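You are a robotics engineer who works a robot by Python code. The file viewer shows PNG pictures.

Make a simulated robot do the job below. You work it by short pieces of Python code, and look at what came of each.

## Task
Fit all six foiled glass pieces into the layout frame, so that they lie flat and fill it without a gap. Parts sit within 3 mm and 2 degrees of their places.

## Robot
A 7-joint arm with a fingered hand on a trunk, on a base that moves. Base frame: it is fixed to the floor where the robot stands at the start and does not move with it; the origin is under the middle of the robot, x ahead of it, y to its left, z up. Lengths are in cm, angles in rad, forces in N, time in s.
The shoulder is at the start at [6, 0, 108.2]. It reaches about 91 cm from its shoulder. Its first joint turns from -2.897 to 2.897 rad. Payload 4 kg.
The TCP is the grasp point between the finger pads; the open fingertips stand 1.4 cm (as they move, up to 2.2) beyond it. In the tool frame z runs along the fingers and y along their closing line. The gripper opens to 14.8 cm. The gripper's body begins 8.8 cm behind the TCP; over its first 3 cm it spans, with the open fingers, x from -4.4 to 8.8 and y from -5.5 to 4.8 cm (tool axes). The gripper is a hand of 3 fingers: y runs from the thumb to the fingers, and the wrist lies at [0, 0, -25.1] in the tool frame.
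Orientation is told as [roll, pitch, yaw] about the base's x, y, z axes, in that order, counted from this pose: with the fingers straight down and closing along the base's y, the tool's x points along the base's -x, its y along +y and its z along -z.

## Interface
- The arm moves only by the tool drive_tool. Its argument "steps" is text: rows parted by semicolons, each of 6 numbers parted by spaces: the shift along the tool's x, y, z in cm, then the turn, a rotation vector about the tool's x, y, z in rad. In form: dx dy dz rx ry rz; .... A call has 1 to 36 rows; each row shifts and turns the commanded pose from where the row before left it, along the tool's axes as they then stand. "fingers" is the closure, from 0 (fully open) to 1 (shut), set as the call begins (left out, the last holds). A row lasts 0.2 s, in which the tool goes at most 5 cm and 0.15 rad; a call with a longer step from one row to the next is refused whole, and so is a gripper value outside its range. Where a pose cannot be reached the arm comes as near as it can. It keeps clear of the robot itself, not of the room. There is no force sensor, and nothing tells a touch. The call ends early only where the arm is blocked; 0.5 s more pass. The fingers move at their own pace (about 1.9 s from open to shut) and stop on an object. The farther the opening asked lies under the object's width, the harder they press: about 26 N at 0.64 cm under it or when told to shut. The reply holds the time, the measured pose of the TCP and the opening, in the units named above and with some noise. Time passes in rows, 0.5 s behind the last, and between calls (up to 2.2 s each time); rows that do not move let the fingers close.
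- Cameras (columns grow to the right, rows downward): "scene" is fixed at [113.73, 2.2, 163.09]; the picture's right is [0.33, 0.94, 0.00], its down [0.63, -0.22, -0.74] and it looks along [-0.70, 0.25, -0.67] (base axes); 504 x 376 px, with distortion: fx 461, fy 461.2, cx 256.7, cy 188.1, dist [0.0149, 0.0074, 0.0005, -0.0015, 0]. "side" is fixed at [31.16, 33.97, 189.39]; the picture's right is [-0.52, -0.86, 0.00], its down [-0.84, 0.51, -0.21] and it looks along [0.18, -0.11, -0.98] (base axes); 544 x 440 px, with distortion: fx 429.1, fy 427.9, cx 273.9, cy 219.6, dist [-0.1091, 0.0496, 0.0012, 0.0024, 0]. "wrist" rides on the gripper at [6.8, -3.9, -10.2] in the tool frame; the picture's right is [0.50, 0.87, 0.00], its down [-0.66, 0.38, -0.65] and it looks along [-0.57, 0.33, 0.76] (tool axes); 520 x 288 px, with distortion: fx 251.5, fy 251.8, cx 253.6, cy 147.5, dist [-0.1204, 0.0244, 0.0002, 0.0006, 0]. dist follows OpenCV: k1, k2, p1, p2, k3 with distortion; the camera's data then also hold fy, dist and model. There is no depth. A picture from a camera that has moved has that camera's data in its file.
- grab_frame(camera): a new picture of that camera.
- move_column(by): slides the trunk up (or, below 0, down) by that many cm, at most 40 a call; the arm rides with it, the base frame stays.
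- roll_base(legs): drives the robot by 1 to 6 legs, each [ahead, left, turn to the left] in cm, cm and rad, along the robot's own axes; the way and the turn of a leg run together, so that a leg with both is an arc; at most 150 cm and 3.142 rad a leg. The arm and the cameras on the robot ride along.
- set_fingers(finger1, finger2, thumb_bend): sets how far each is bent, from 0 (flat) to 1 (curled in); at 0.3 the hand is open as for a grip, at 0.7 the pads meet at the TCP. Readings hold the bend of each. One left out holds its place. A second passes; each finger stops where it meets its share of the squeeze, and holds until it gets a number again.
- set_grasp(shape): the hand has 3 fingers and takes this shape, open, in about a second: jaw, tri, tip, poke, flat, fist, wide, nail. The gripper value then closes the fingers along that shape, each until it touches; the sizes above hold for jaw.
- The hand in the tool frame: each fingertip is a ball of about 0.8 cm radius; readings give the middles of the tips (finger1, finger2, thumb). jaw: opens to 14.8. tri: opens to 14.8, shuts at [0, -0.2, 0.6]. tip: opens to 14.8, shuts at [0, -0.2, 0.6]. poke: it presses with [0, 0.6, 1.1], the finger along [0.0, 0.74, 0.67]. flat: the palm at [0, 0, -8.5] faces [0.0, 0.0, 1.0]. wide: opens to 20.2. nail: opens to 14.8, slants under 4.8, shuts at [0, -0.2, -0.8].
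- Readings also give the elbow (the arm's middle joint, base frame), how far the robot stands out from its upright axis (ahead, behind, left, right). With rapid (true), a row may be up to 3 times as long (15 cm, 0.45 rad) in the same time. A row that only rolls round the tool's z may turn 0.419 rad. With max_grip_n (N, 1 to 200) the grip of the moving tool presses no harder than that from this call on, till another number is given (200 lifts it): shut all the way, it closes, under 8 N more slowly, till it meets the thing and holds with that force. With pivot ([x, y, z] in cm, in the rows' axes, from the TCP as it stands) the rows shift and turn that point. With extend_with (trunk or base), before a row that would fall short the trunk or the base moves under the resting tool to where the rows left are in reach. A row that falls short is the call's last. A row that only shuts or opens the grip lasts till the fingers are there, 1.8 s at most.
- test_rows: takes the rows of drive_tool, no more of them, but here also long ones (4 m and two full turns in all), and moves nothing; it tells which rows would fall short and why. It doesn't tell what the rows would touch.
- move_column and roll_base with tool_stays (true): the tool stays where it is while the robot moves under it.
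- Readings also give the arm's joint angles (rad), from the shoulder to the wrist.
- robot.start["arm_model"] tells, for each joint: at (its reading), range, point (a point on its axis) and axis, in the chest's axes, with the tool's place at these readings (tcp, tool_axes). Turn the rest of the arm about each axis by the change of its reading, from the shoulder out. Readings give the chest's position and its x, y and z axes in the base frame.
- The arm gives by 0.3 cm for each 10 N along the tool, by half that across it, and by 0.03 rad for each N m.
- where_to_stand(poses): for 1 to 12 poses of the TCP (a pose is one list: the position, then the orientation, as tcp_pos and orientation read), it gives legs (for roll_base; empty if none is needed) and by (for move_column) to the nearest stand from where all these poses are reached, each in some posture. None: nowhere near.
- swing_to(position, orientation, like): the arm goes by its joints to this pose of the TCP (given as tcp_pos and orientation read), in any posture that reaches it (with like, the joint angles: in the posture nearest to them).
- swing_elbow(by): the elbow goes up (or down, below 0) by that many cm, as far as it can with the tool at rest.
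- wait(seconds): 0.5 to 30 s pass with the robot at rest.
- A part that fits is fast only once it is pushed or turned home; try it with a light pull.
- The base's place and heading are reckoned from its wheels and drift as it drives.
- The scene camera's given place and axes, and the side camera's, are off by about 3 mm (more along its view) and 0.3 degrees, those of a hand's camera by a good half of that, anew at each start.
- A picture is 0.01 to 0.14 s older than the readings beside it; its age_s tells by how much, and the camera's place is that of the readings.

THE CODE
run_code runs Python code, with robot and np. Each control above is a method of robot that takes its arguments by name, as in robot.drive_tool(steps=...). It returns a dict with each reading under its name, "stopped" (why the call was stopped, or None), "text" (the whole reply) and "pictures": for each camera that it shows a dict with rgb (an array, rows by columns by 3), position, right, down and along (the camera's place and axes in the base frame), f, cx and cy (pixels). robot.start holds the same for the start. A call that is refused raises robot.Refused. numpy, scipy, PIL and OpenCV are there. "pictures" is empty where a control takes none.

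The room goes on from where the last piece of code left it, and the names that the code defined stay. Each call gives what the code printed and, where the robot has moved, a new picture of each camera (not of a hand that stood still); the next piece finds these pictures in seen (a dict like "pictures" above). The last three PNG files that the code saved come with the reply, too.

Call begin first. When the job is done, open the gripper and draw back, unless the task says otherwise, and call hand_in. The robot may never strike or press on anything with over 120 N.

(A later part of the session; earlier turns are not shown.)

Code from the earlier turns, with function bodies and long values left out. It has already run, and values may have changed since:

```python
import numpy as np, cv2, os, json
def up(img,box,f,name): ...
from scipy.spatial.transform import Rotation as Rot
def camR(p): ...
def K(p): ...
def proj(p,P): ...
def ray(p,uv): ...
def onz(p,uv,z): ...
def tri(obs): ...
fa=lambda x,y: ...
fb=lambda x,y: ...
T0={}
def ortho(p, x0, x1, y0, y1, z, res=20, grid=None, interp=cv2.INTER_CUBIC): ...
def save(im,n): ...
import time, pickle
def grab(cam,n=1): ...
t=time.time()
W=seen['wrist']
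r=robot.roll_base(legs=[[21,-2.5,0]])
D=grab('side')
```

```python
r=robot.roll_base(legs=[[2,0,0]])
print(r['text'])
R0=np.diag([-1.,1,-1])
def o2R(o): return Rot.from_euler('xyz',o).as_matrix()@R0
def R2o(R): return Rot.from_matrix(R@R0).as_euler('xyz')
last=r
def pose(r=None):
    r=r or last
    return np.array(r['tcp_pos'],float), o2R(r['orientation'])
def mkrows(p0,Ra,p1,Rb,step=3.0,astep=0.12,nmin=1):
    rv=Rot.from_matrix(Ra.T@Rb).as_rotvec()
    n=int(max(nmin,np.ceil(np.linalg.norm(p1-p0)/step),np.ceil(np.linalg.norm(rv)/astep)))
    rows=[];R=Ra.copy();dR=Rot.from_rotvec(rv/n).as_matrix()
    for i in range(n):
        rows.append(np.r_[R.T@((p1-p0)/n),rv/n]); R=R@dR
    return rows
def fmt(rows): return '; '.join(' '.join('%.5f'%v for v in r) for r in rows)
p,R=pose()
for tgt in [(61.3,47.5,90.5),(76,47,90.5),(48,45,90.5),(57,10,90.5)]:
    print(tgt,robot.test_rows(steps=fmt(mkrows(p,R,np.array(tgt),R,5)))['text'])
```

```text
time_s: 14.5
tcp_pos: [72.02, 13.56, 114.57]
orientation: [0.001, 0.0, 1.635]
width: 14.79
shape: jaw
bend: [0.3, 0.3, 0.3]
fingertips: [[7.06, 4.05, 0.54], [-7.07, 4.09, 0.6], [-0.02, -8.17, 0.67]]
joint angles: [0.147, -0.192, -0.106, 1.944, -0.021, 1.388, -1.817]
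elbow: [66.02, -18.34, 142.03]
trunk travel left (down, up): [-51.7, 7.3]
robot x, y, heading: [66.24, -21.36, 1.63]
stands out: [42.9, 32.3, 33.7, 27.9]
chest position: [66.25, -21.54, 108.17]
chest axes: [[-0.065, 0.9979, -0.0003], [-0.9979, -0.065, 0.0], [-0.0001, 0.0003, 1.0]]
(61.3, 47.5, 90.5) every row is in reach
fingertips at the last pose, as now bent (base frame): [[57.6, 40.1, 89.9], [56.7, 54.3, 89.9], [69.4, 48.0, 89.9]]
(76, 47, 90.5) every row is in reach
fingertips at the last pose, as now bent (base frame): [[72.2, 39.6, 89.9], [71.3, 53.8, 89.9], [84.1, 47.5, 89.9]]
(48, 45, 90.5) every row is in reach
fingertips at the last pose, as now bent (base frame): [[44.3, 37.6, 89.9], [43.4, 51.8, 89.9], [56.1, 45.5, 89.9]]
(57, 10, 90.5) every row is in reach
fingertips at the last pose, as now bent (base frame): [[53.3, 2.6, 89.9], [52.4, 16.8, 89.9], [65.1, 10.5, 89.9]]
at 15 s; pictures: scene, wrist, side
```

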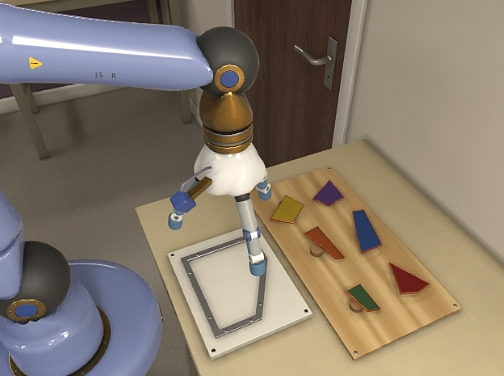

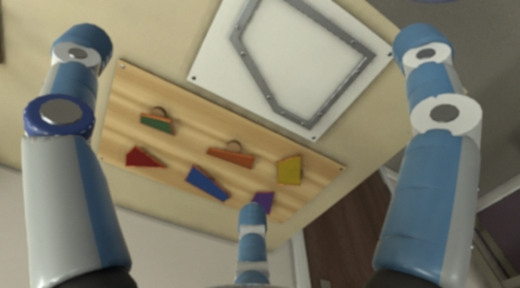

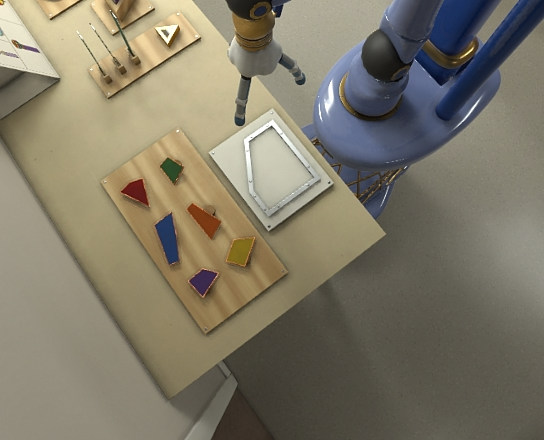

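```python
def drive(rows,**kw):
    global last
    out=None
    for i in range(0,len(rows),36):
        last=robot.drive_tool(steps=fmt(rows[i:i+36]),**kw)
        if last['stopped']: print('STOPPED',last['stopped']); break
    return last
def hold(n=1,**kw): return drive([np.zeros(6)]*n,**kw)
def shape(sh):
    global last
    last=robot.set_grasp(shape=sh); return last
def st(r=None):
    r=r or last
    print('t',r['time_s'],'pos',r['tcp_pos'],'ori',r['orientation'],'w',r.get('width'),'bend',r.get('bend'),'tips',r.get('fingertips'),'stop',r['stopped'])
print(shape('nail')['text'])
ims=[];ims2=[]
for f in [0,0.3,0.5,0.6,0.65,0.7,0.75,0.8,0.85,0.9,1.0]:
    hold(3,fingers=f,max_grip_n=5); hold(1); print(f,last['width'],last['bend'],last['fingertips'])
    if f in (0.5,0.65,0.75,0.85):
        ims.append(last['pictures']['wrist']['rgb'] if 'wrist' in last['pictures'] else grab('wrist')['rgb']); ims2.append(grab('scene')['rgb'][130:290,150:310])
save(np.vstack([np.hstack(ims[:2]),np.hstack(ims[2:])]),'a.png')
save(cv2.resize(np.vstack([np.hstack(ims2[:2]),np.hstack(ims2[2:])]),None,fx=3.5,fy=3.5,interpolation=cv2.INTER_CUBIC),'b.png')
```

```text
time_s: 15.4
tcp_pos: [72.02, 13.51, 114.58]
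orientation: [0.001, 0.0, 1.635]
width: 14.79
shape: nail
bend: [0.3, 0.3, 0.3]
fingertips: [[7.06, 4.05, 0.54], [-7.07, 4.09, 0.6], [-0.02, -8.17, 0.67]]
joint angles: [0.147, -0.19, -0.106, 1.944, -0.021, 1.388, -1.817]
elbow: [66.02, -18.34, 142.03]
trunk travel left (down, up): [-51.7, 7.3]
robot x, y, heading: [66.24, -21.37, 1.63]
stands out: [42.9, 32.3, 33.7, 27.9]
chest position: [66.25, -21.58, 108.17]
chest axes: [[-0.065, 0.9979, 0.0], [-0.9979, -0.065, 0.0], [0.0, 0.0, 1.0]]
0 14.79 [0.3, 0.3, 0.3] [[7.06, 4.05, 0.54], [-7.07, 4.09, 0.6], [-0.02, -8.17, 0.67]]
0.3 10.28 [0.42, 0.42, 0.43] [[5.15, 2.9, 0.62], [-5.1, 2.84, 0.61], [0.04, -5.91, 0.62]]
0.5 7.27 [0.5, 0.5, 0.5] [[3.93, 2.2, 0.55], [-3.87, 2.18, 0.62], [0.09, -4.47, 0.56]]
0.6 5.78 [0.56, 0.56, 0.47] [[3.34, 1.86, -0.1], [-3.32, 1.94, -0.14], [0.02, -3.7, -0.23]]
0.65 5.17 [0.59, 0.59, 0.48] [[2.86, 1.68, -0.57], [-2.85, 1.64, -0.55], [-0.05, -3.39, -0.58]]
0.7 4.29 [0.62, 0.62, 0.51] [[2.64, 1.49, -0.82], [-2.64, 1.5, -0.79], [-0.01, -3.04, -0.85]]
0.75 3.65 [0.65, 0.65, 0.53] [[2.28, 1.38, -0.81], [-2.37, 1.34, -0.82], [0.0, -2.54, -0.82]]
0.8 2.78 [0.67, 0.67, 0.55] [[1.94, 1.14, -0.67], [-1.89, 1.08, -0.81], [0.03, -2.35, -0.84]]
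0.85 2.19 [0.7, 0.7, 0.57] [[1.61, 1.08, -0.8], [-1.53, 1.03, -0.85], [0.06, -1.94, -0.78]]
0.9 1.47 [0.71, 0.71, 0.59] [[1.31, 0.64, -0.84], [-1.34, 0.7, -0.82], [-0.04, -1.47, -0.75]]
1.0 0.02 [0.74, 0.74, 0.64] [[0.6, 0.45, -0.69], [-0.64, 0.41, -0.73], [0.01, -0.65, -0.76]]
at 34 s; pictures: scene, wrist, side, a.png, b.png
```

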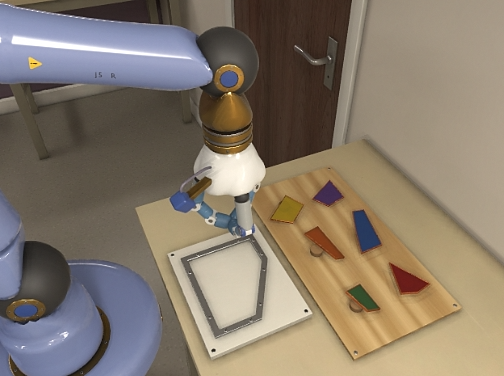

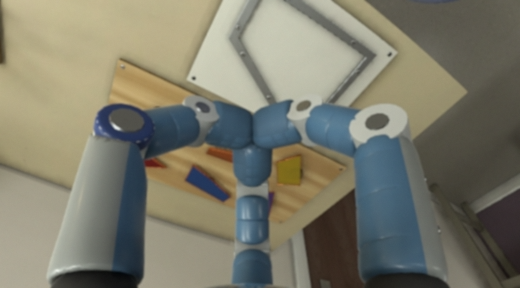

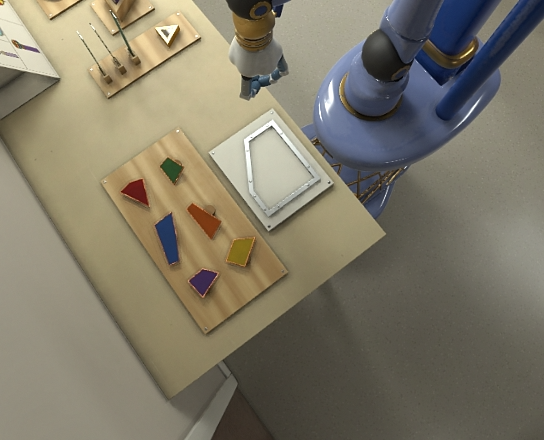

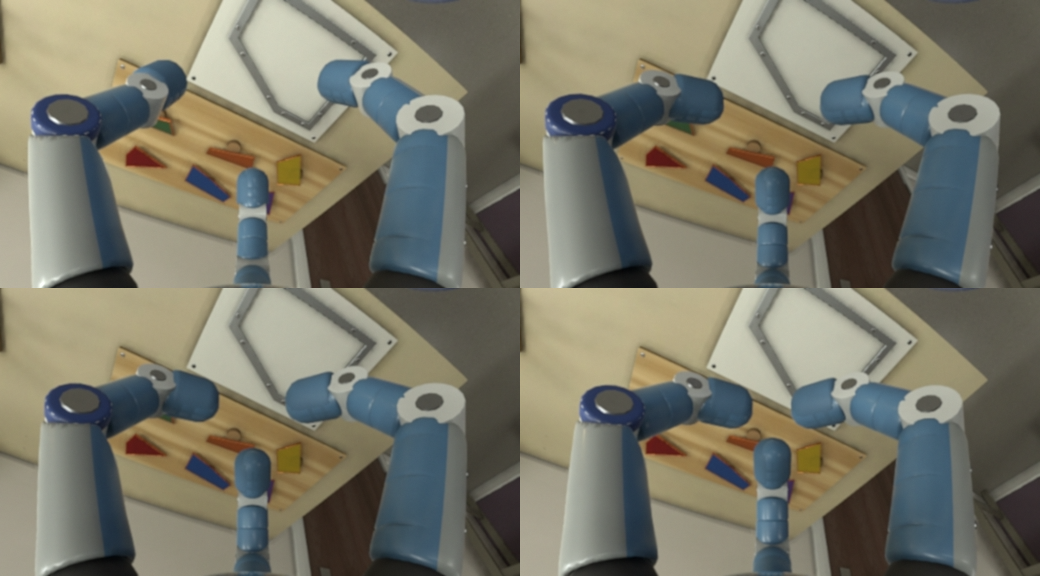

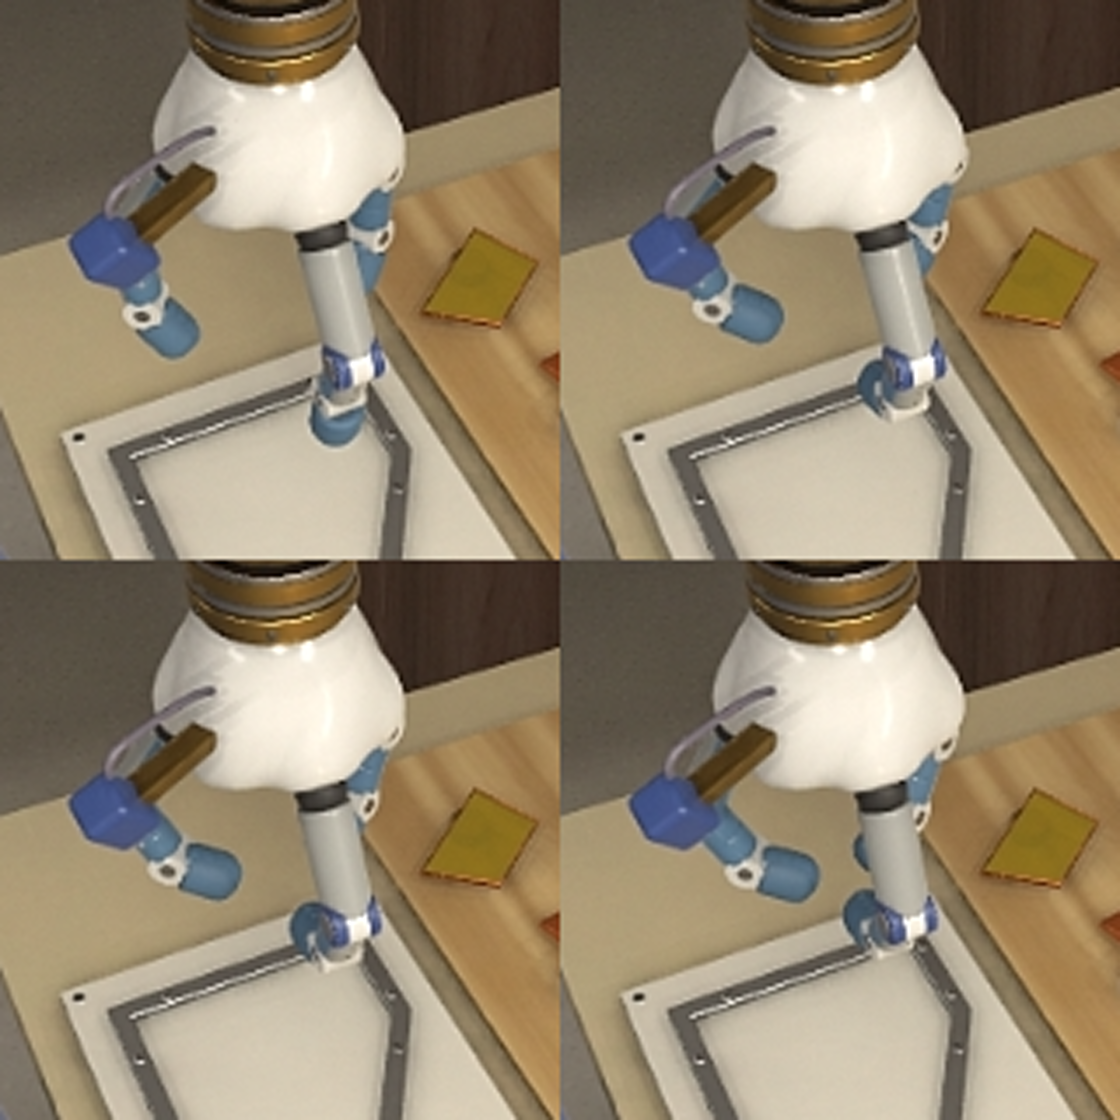

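```python
ims=[];ims2=[]
def snap():
    ims.append(grab('wrist')['rgb']); ims2.append(grab('scene')['rgb'][130:290,150:310])
for sh in ['jaw','tip']:
    shape(sh)
    for f in [0.5,0.6,0.7,0.8,1.0]:
        hold(3,fingers=f,max_grip_n=5); hold(1); print(sh,f,last['width'],last['bend'],last['fingertips'])
        if f in (0.7,1.0): snap()
for sh in ['poke','flat']:
    shape(sh); hold(2); print(sh,last['width'],last['bend'],last['fingertips']); snap()
save(np.vstack([np.hstack(ims[:2]),np.hstack(ims[2:4]),np.hstack(ims[4:])]),'a.png')
save(cv2.resize(np.vstack([np.hstack(ims2[:3]),np.hstack(ims2[3:])]),None,fx=3,fy=3,interpolation=cv2.INTER_CUBIC),'b.png')
```

```text
jaw 0.5 7.32 [0.5, 0.5, 0.5] [[3.91, 2.23, 0.67], [-3.83, 2.26, 0.61], [0.0, -4.59, 0.62]]
jaw 0.6 5.96 [0.54, 0.54, 0.54] [[3.35, 1.87, 0.59], [-3.23, 1.87, 0.57], [-0.03, -3.81, 0.58]]
jaw 0.7 4.51 [0.58, 0.58, 0.58] [[2.45, 1.56, 0.59], [-2.55, 1.55, 0.59], [-0.02, -2.97, 0.54]]
jaw 0.8 2.96 [0.62, 0.62, 0.62] [[1.95, 1.07, 0.64], [-1.93, 1.14, 0.59], [0.0, -2.31, 0.54]]
jaw 1.0 0.0 [0.7, 0.7, 0.7] [[0.62, 0.51, 0.58], [-0.55, 0.39, 0.65], [-0.01, -0.56, 0.69]]
tip 0.5 7.35 [0.5, 0.5, 0.5] [[3.86, 2.15, 0.6], [-3.94, 2.14, 0.63], [-0.03, -4.49, 0.59]]
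tip 0.6 5.92 [0.54, 0.54, 0.54] [[3.32, 1.9, 0.56], [-3.36, 1.85, 0.57], [0.0, -3.79, 0.67]]
tip 0.7 4.41 [0.58, 0.58, 0.58] [[2.56, 1.54, 0.59], [-2.61, 1.55, 0.6], [-0.02, -2.99, 0.52]]
tip 0.8 2.95 [0.62, 0.62, 0.62] [[2.04, 1.2, 0.66], [-1.97, 1.03, 0.68], [0.05, -2.24, 0.62]]
tip 1.0 0.0 [0.7, 0.7, 0.7] [[0.55, 0.27, 0.59], [-0.58, 0.25, 0.71], [-0.02, -0.74, 0.59]]
poke 0.0 [0.78, 0.78, 0.89] [[1.63, 1.01, -3.24], [-1.6, 0.92, -3.17], [0.07, -0.02, 0.52]]
flat 0.0 [0.61, 0.61, 0.78] [[1.29, 1.29, 1.48], [-1.57, 0.88, 1.35], [0.04, 3.4, -1.12]]
at 59 s; pictures: scene, wrist, side, a.png, b.png
```

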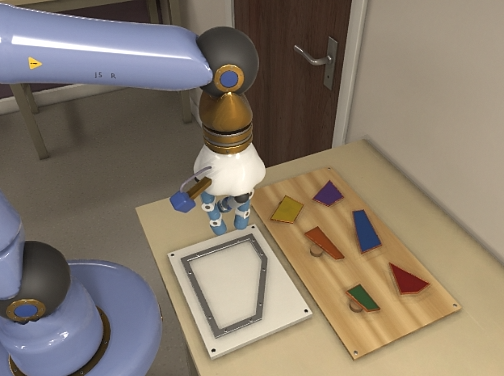

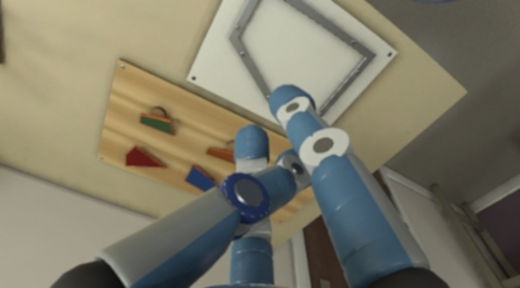

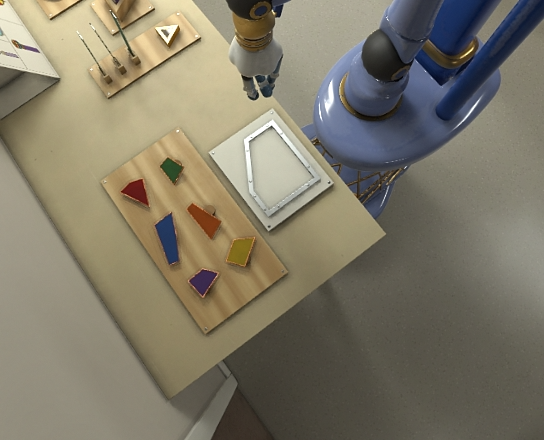

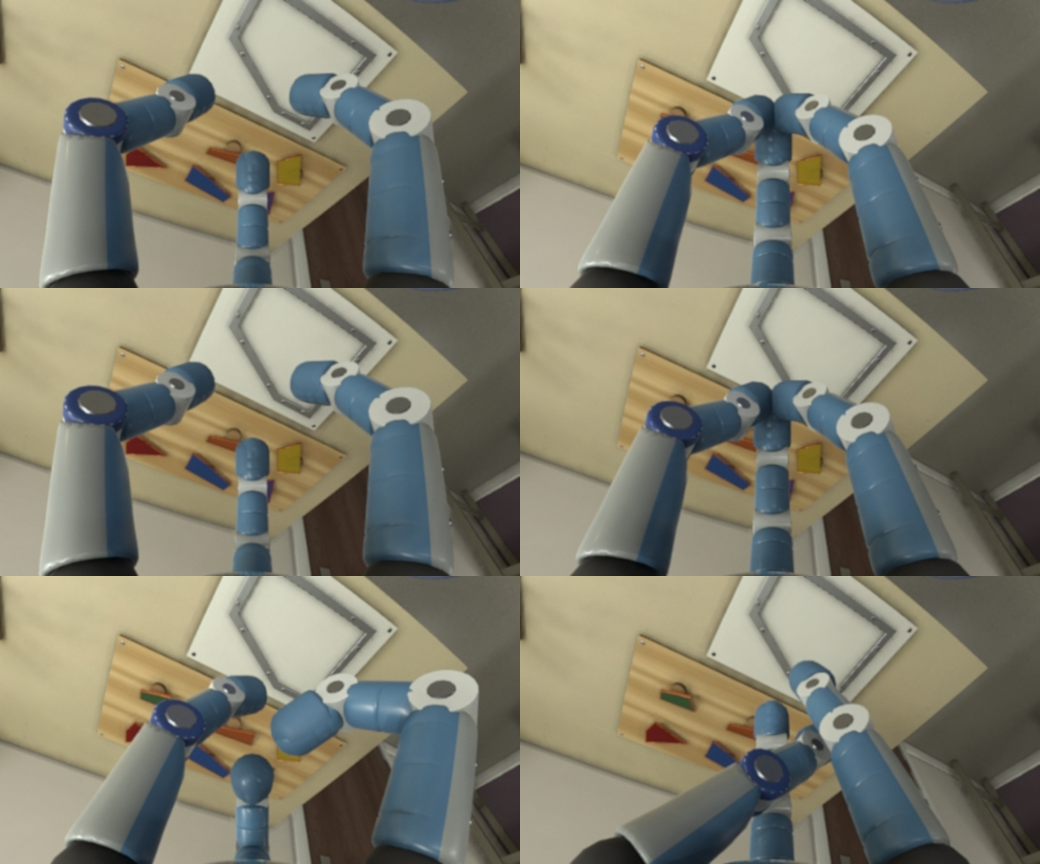

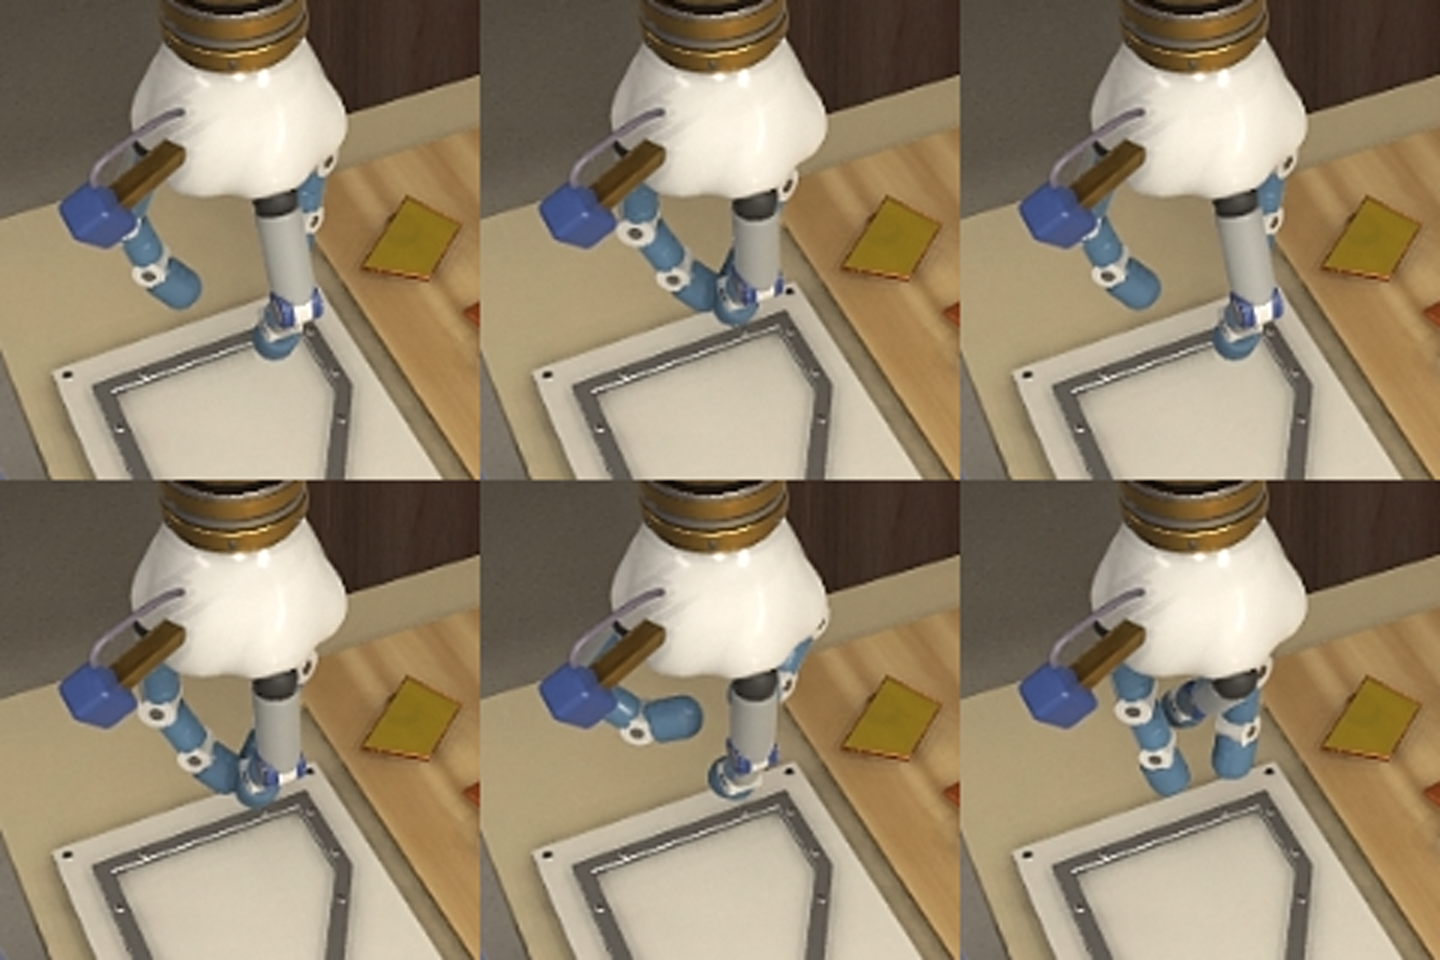

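```python
shape('jaw'); hold(2,fingers=0)
w=grab('wrist'); p,R=pose()
camP=R.T@(w['position']-p); camA=camR(w)@R   # rows: right, down, along in tool axes
print(camP,camA)
TIPS_OPEN=np.array([[7.1,4.1,.6],[-7.1,4.1,.6],[0,-8.2,.6]])
def goto(p1,R1=None,step=3.0,astep=0.12,fix=1,**kw):
    p0,Ra=pose(); p1=np.array(p1,float); R1=Ra if R1 is None else R1
    drive(mkrows(p0,Ra,p1,R1,step,astep),**kw)
    for i in range(fix):
        if last['stopped']: break
        p0,Ra=pose()
        if np.linalg.norm(p1-p0)>0.08 or Rot.from_matrix(Ra.T@R1).magnitude()>0.004:
            drive(mkrows(p0,Ra,p1,R1,step,astep))
    return last
def yawof(R): return R2o(R)[2]
def lookpose(L,az,th,d):
    # camera looks at L, with azimuth az (deg) and th (deg) from the vertical, from distance d
    a=np.radians(az);t=np.radians(th)
    al=np.array([np.cos(a)*np.sin(t),np.sin(a)*np.sin(t),-np.cos(t)])
    ri=np.array([-np.sin(a),np.cos(a),0]); dn=np.cross(al,ri)
    Rc=np.array([ri,dn,al]); Rt=Rc.T@camA
    pt=np.array(L)-al*d-Rt@camP
    return pt,Rt
def q7(): return last['joint angles'][6]
def move(p1,R1,zs=None,**kw):
    # turn through the yaw range that the last joint allows (never through its stop)
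    p0,Ra=pose(); y0=yawof(Ra); y1=yawof(R1)
    dy=(y1-y0+np.pi)%(2*np.pi)-np.pi
    c=[dy+k*2*np.pi for k in (-1,0,1)]
    c=sorted(c,key=lambda d:(abs(q7()-d)>2.8,abs(d))); dy=c[0]
    n=int(max(1,np.ceil(abs(dy)/1.2)))
    o0=R2o(Ra);o1=R2o(R1);o1[2]=y0+dy
    rows=[];pp,RR=p0,Ra
    for i in range(1,n+1):
        pn=p0+(np.array(p1)-p0)*i/n; Rn=o2R(o0+(o1-o0)*i/n)
        rows+=mkrows(pp,RR,pn,Rn,3.5,0.14); pp,RR=pn,Rn
    tr=robot.test_rows(steps=fmt(rows[:36]))['text']
    if 'every row is in reach' not in tr: print('REACH:',tr); return False
    drive(rows,**kw)
    if not last['stopped']: goto(p1,R1,fix=0)
    return True
views=[]
def shot(tag,n=3):
    w=grab('wrist',n); w['tag']=tag; w['tool']=pose(); w['tips']=np.array(last['fingertips']); views.append(w); return w
def mosaic(ws,name,cols=2,f=1.5):
    ims=[w['rgb'] if isinstance(w,dict) else w for w in ws]
    while len(ims)%cols: ims.append(np.zeros_like(ims[0]))
    im=np.vstack([np.hstack(ims[i:i+cols]) for i in range(0,len(ims),cols)])
    save(cv2.resize(im,None,fx=f,fy=f,interpolation=cv2.INTER_CUBIC),name)
ws=[]
for L,az,th,d in [((63.5,17,89),93.5,15,25),((63.5,16,89),3.5,15,25),((63.5,14,89),-86.5,25,25),((62,15,89),170,20,25)]:
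    pt,Rt=lookpose(L,az,th,d); zmin=(pt+TIPS_OPEN@Rt.T)[:,2].min()-.8
    print(pt.round(1),R2o(Rt).round(2),zmin)
    if zmin>93 and move(pt,Rt): ws.append(shot('frame')); st(); print(last['joint angles'])
mosaic(ws,'a.png')
```

```text
[  6.81303248  -3.87069276 -10.18387578] [[ 0.50177994  0.86499325  0.00188837]
 [-0.65285364  0.38014873 -0.65518629]
 [-0.56744958  0.32752651  0.755465  ]]
[ 63.8  13.1 100.6] [-0.24  0.39  1.06] 95.63777279205023
t 62.4 pos [63.83, 13.15, 100.43] ori [-0.24, 0.382, 1.058] w 14.66 bend [0.3, 0.3, 0.31] tips [[7.02, 4.14, 0.56], [-7.07, 4.06, 0.63], [0.1, -8.13, 0.6]] stop None
[0.033, 0.246, 0.042, 1.981, -0.007, 1.363, -1.028]
[ 59.6  15.7 100.6] [-0.24  0.39 -0.51] 95.63777279205023
t 65.7 pos [59.68, 15.81, 100.66] ori [-0.236, 0.393, -0.512] w 14.66 bend [0.3, 0.3, 0.31] tips [[7.1, 4.15, 0.58], [-7.07, 4.06, 0.63], [0.1, -8.13, 0.6]] stop None
[0.101, 0.051, -0.119, 2.236, 0.536, 1.023, -0.014]
[63.1 19.8 99.7] [-0.14  0.24 -2.05] 96.08616283067121
t 69.0 pos [63.16, 19.74, 99.88] ori [-0.142, 0.245, -2.052] w 14.66 bend [0.3, 0.3, 0.31] tips [[7.1, 4.15, 0.58], [-7.07, 4.06, 0.63], [0.1, -8.13, 0.6]] stop None
[0.162, -0.066, 0.173, 2.342, 0.009, 0.583, 2.107]
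[ 66.8  14.2 100.2] [-0.19  0.32  2.41] 95.89123528366248
t 76.2 pos [66.71, 14.12, 100.11] ori [-0.185, 0.316, 2.409] w 14.66 bend [0.3, 0.3, 0.31] tips [[7.1, 4.15, 0.58], [-7.07, 4.06, 0.63], [0.1, -8.13, 0.6]] stop None
[0.108, 0.051, 0.295, 2.224, -0.393, 1.065, -1.96]
at 76 s; pictures: scene, wrist, side, a.png
```

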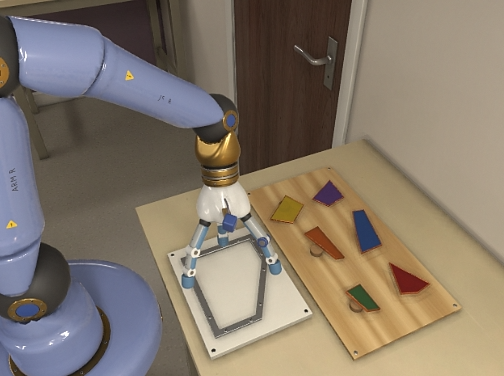

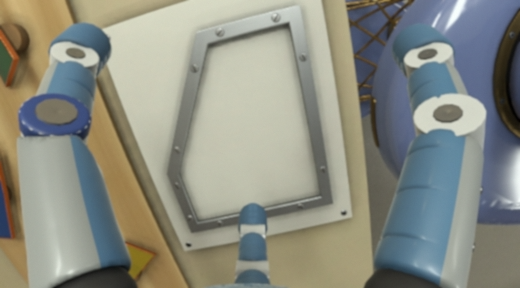

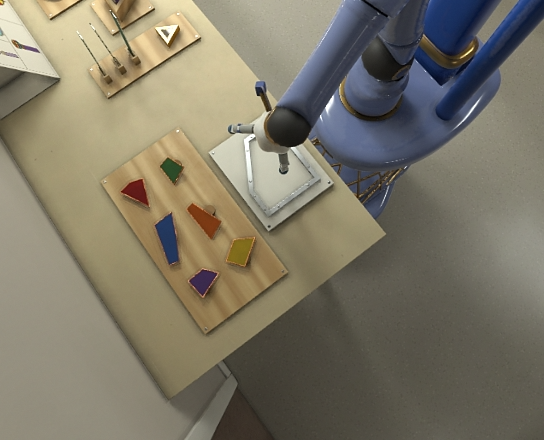

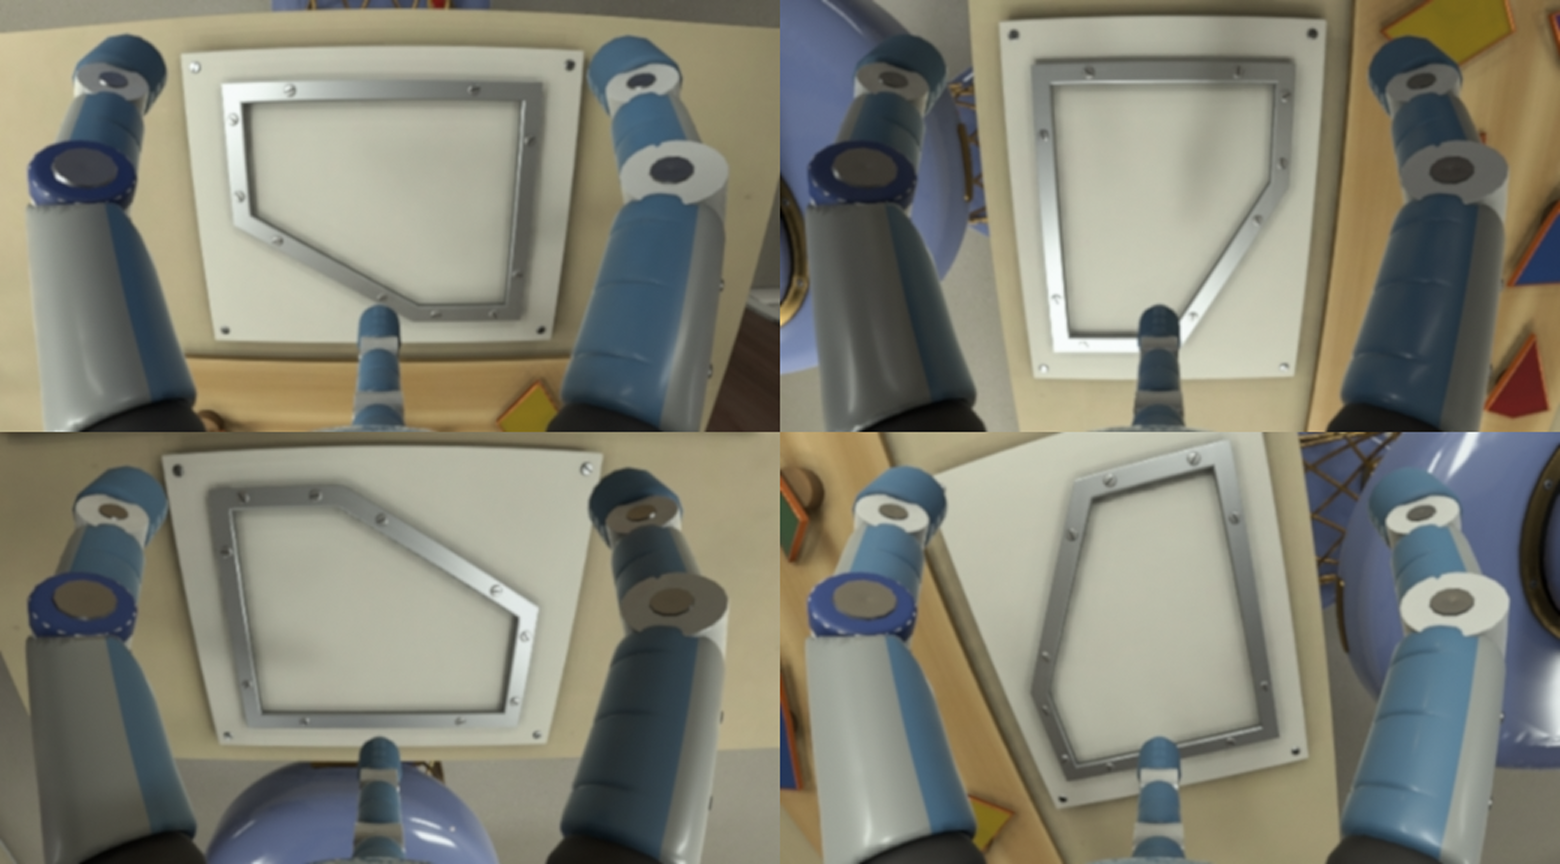

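```python
def mz(x,y,i,f=1.5,cols=2): return np.array([(x+.5)/f-.5-520*(i%cols),(y+.5)/f-.5-288*(i//cols)])
obs={'wb1':[(0,570,65),(1,1014,34),(2,227,735),(3,1296,751)],
'wb2':[(0,541,330),(1,1312,33),(2,178,470),(3,1063,800)],
'wb3':[(0,225,330),(1,1284,367),(2,587,468)],
'wb4':[(0,195,67),(1,1044,369),(2,537,735)]}
LM={}
for k,o in obs.items():
    X,e=tri([(views[i],mz(x,y,i)) for i,x,y in o]); LM[k]=X; print(k,X.round(2),e)
def rigid2(A,B):
    A=np.array(A)[:,:2];B=np.array(B)[:,:2];a=A.mean(0);b=B.mean(0)
    H=(A-a).T@(B-b); th=np.arctan2(H[0,1]-H[1,0],H[0,0]+H[1,1]); R=np.array([[np.cos(th),-np.sin(th)],[np.sin(th),np.cos(th)]])
    return R,b-R@a,th
Rw,tw,th=rigid2([T0[k] for k in LM],[LM[k] for k in LM]); print(np.degrees(th),tw)
def t2o(X): X=np.array(X,float); return np.r_[Rw@X[:2]+tw,X[2]]
names={'yellow':'y','purple':'p','blue':'bl','red':'r','orange':'o','green':'g'}
C0={n:np.array([t2o(T0[k+str(i)]) for i in (1,2,3,4)]) for n,k in names.items()}
for n in C0: print(n,C0[n].mean(0).round(1))
```

```text
wb1 [52.01  6.08 88.25] [array([ 0.2, -0.1]), array([0.5, 0.1]), array([ 0.4, -0.2]), array([0.5, 0.4])]
wb2 [50.93 24.91 88.44] [array([-0. , -0.2]), array([1.4, 0.8]), array([-0.4, -0.3]), array([ 1.2, -0.1])]
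wb3 [74.93 26.4  88.34] [array([ 0.2, -0.2]), array([ 0.3, -0. ]), array([0.3, 0.2])]
wb4 [75.99  7.6  88.51] [array([ 0. , -0.2]), array([ 0.3, -0.1]), array([0.1, 0.1])]
-2.314764981308837 [1.72164319 2.04608034]
yellow [50.  33.6 89.6]
purple [49.  44.5 89.5]
blue [61.3 46.6 89.8]
red [76.7 47.  89.7]
orange [61.6 36.9 89.4]
green [76.5 36.9 89.7]
at 76 s; pictures: none, as the robot has not moved
```

```python
def look(L,az,th,d,tag,zs=93.5):
    pt,Rt=lookpose(L,az,th,d); zmin=(pt+TIPS_OPEN@Rt.T)[:,2].min()-.8
    if zmin<zs:
        d+= (zs-zmin)/np.cos(np.radians(th)); pt,Rt=lookpose(L,az,th,d)
    wr=pt+Rt@np.array([0,0,-25.1]); sh=np.array([65.9,-15.5,last['chest position'][2]])
    if np.linalg.norm(wr-sh)>65.3: print('far',tag,az,round(np.linalg.norm(wr-sh),1)); return None
    p0,Ra=pose()
    dy=abs((yawof(Rt)-yawof(Ra)+np.pi)%(2*np.pi)-np.pi)
    if move(pt,Rt):
        w=shot(tag); w['az']=az; return w
got={n:[] for n in C0}
for az,th in [(150,30),(90,41),(20,30)]:
    order=['yellow','purple','blue','orange','green','red'] if az!=90 else ['red','green','orange','blue','purple','yellow']
    for n in order:
        c=C0[n].mean(0); a=np.radians(az)
        w=look(c+np.array([np.cos(a),np.sin(a),0])*1.0,az,th,18,n)
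        if w is not None: got[n].append(w)
    print(last['joint angles'],last['chest position'],last['robot x, y, heading'])
print({n:len(v) for n,v in got.items()})
mosaic(got['yellow']+got['purple'],'a.png',3,1)
mosaic(got['orange']+got['green'],'b.png',3,1)
mosaic(got['blue']+got['red'],'c.png',3,1)
```

```text
[0.288, 1.08, 0.22, 0.607, -0.37, 1.546, -2.18] [66.25, -21.55, 108.17] [66.24, -21.37, 1.63]
[-0.119, 0.487, 0.201, 1.733, -0.113, 0.929, -0.614] [66.14, -21.46, 108.3] [66.24, -21.37, 1.63]
[0.244, 1.079, -0.028, 0.599, 0.192, 1.562, -0.028] [66.15, -21.45, 108.3] [66.24, -21.37, 1.63]
{'yellow': 3, 'purple': 3, 'blue': 3, 'red': 3, 'orange': 3, 'green': 3}
at 111 s; pictures: scene, wrist, side, a.png, b.png, c.png
```

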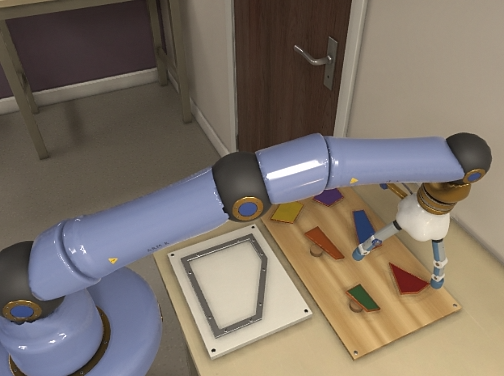

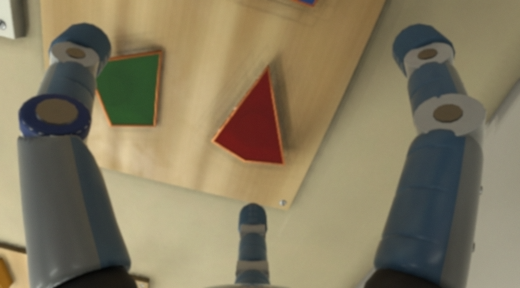

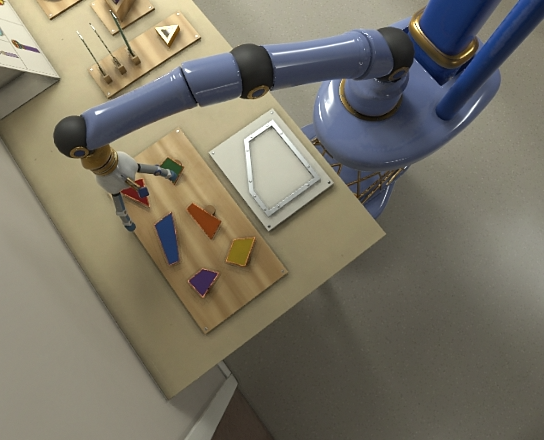

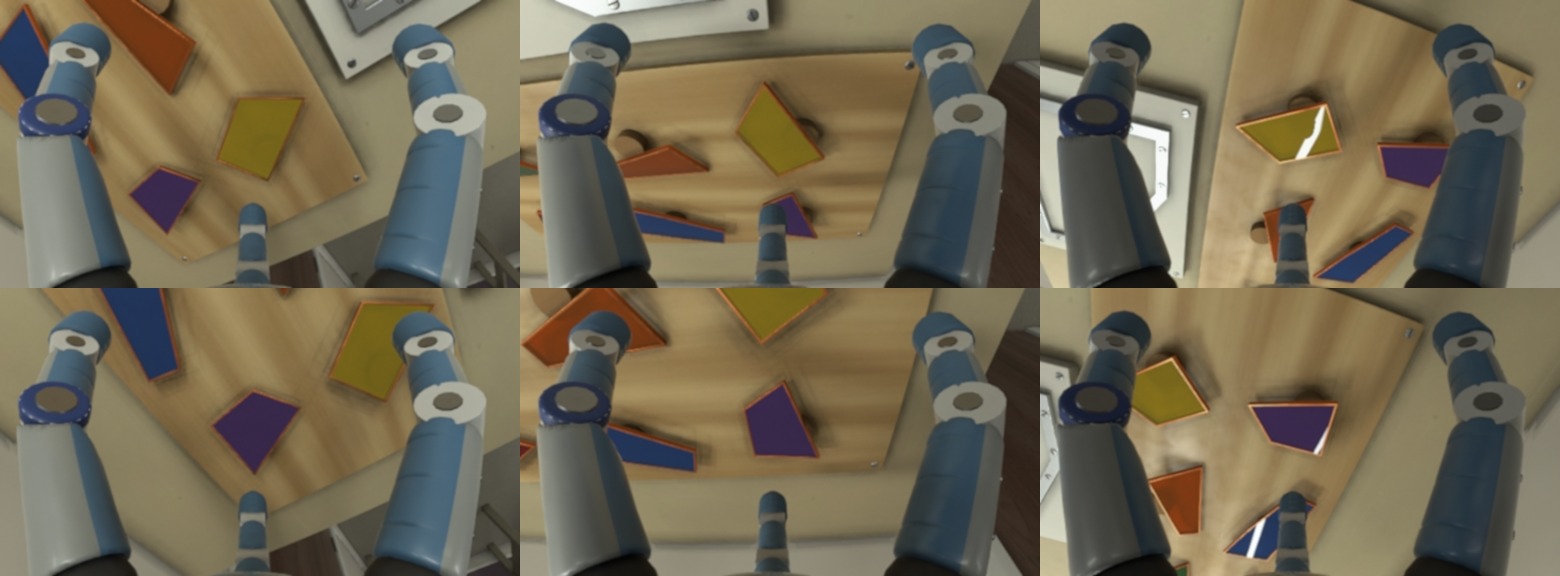

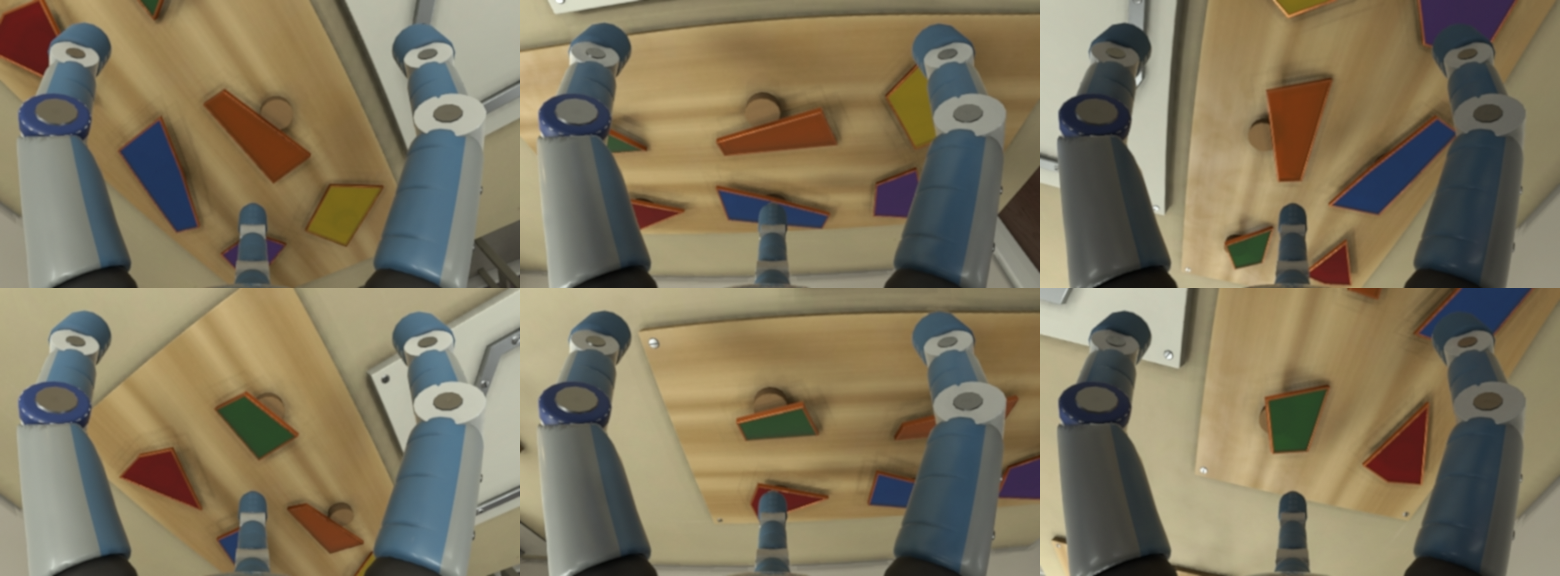

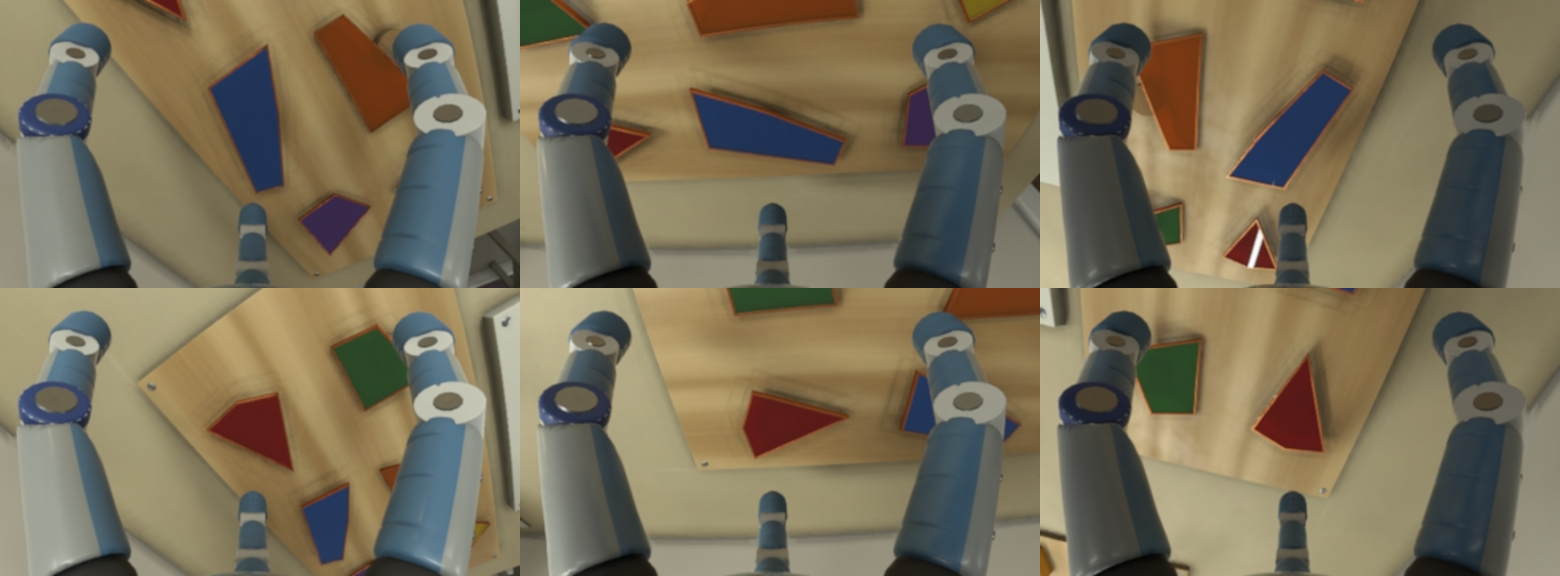

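```python
n0=len(views)
for az,th,order in [(-50,25,['red','green','orange','blue','purple','yellow']),(-115,20,['yellow','purple','blue','orange','green','red'])]:
    for n in order:
        c=C0[n].mean(0); a=np.radians(az)
        w=look(c+np.array([np.cos(a),np.sin(a),0])*1.0,az,th,18,n)
        if w is not None: got[n].append(w)
    print(last['joint angles'],last['chest position'],last['robot x, y, heading'])
mosaic(views[n0:],'a.png',3,1)
n0=len(views)
for L,az,th,d in [((63,30,89),-86,30,36),((63,16,89),-86,45,24),((58,17,89),-30,40,21),((68,15,89),-30,40,21),((63,28,89),4,30,36),((63,16,89),45,45,24),((63,28,89),94,35,38),((63,16,89),94,41,22),((58,14,89),140,45,22)]:
    look(np.array(L),az,th,d,'frame')
mosaic(views[n0:],'b.png',3,1)
pickle.dump(views,open('views.pkl','wb'))
```

```text
[-0.375, 0.511, -0.204, 1.646, 0.307, 0.764, 1.482] [66.18, -21.59, 108.25] [66.24, -21.37, 1.63]
[-0.101, 0.829, -0.564, 1.194, 0.405, 0.862, 2.159] [66.19, -21.57, 108.25] [66.24, -21.37, 1.63]
at 156 s; pictures: scene, wrist, side, a.png, b.png
```

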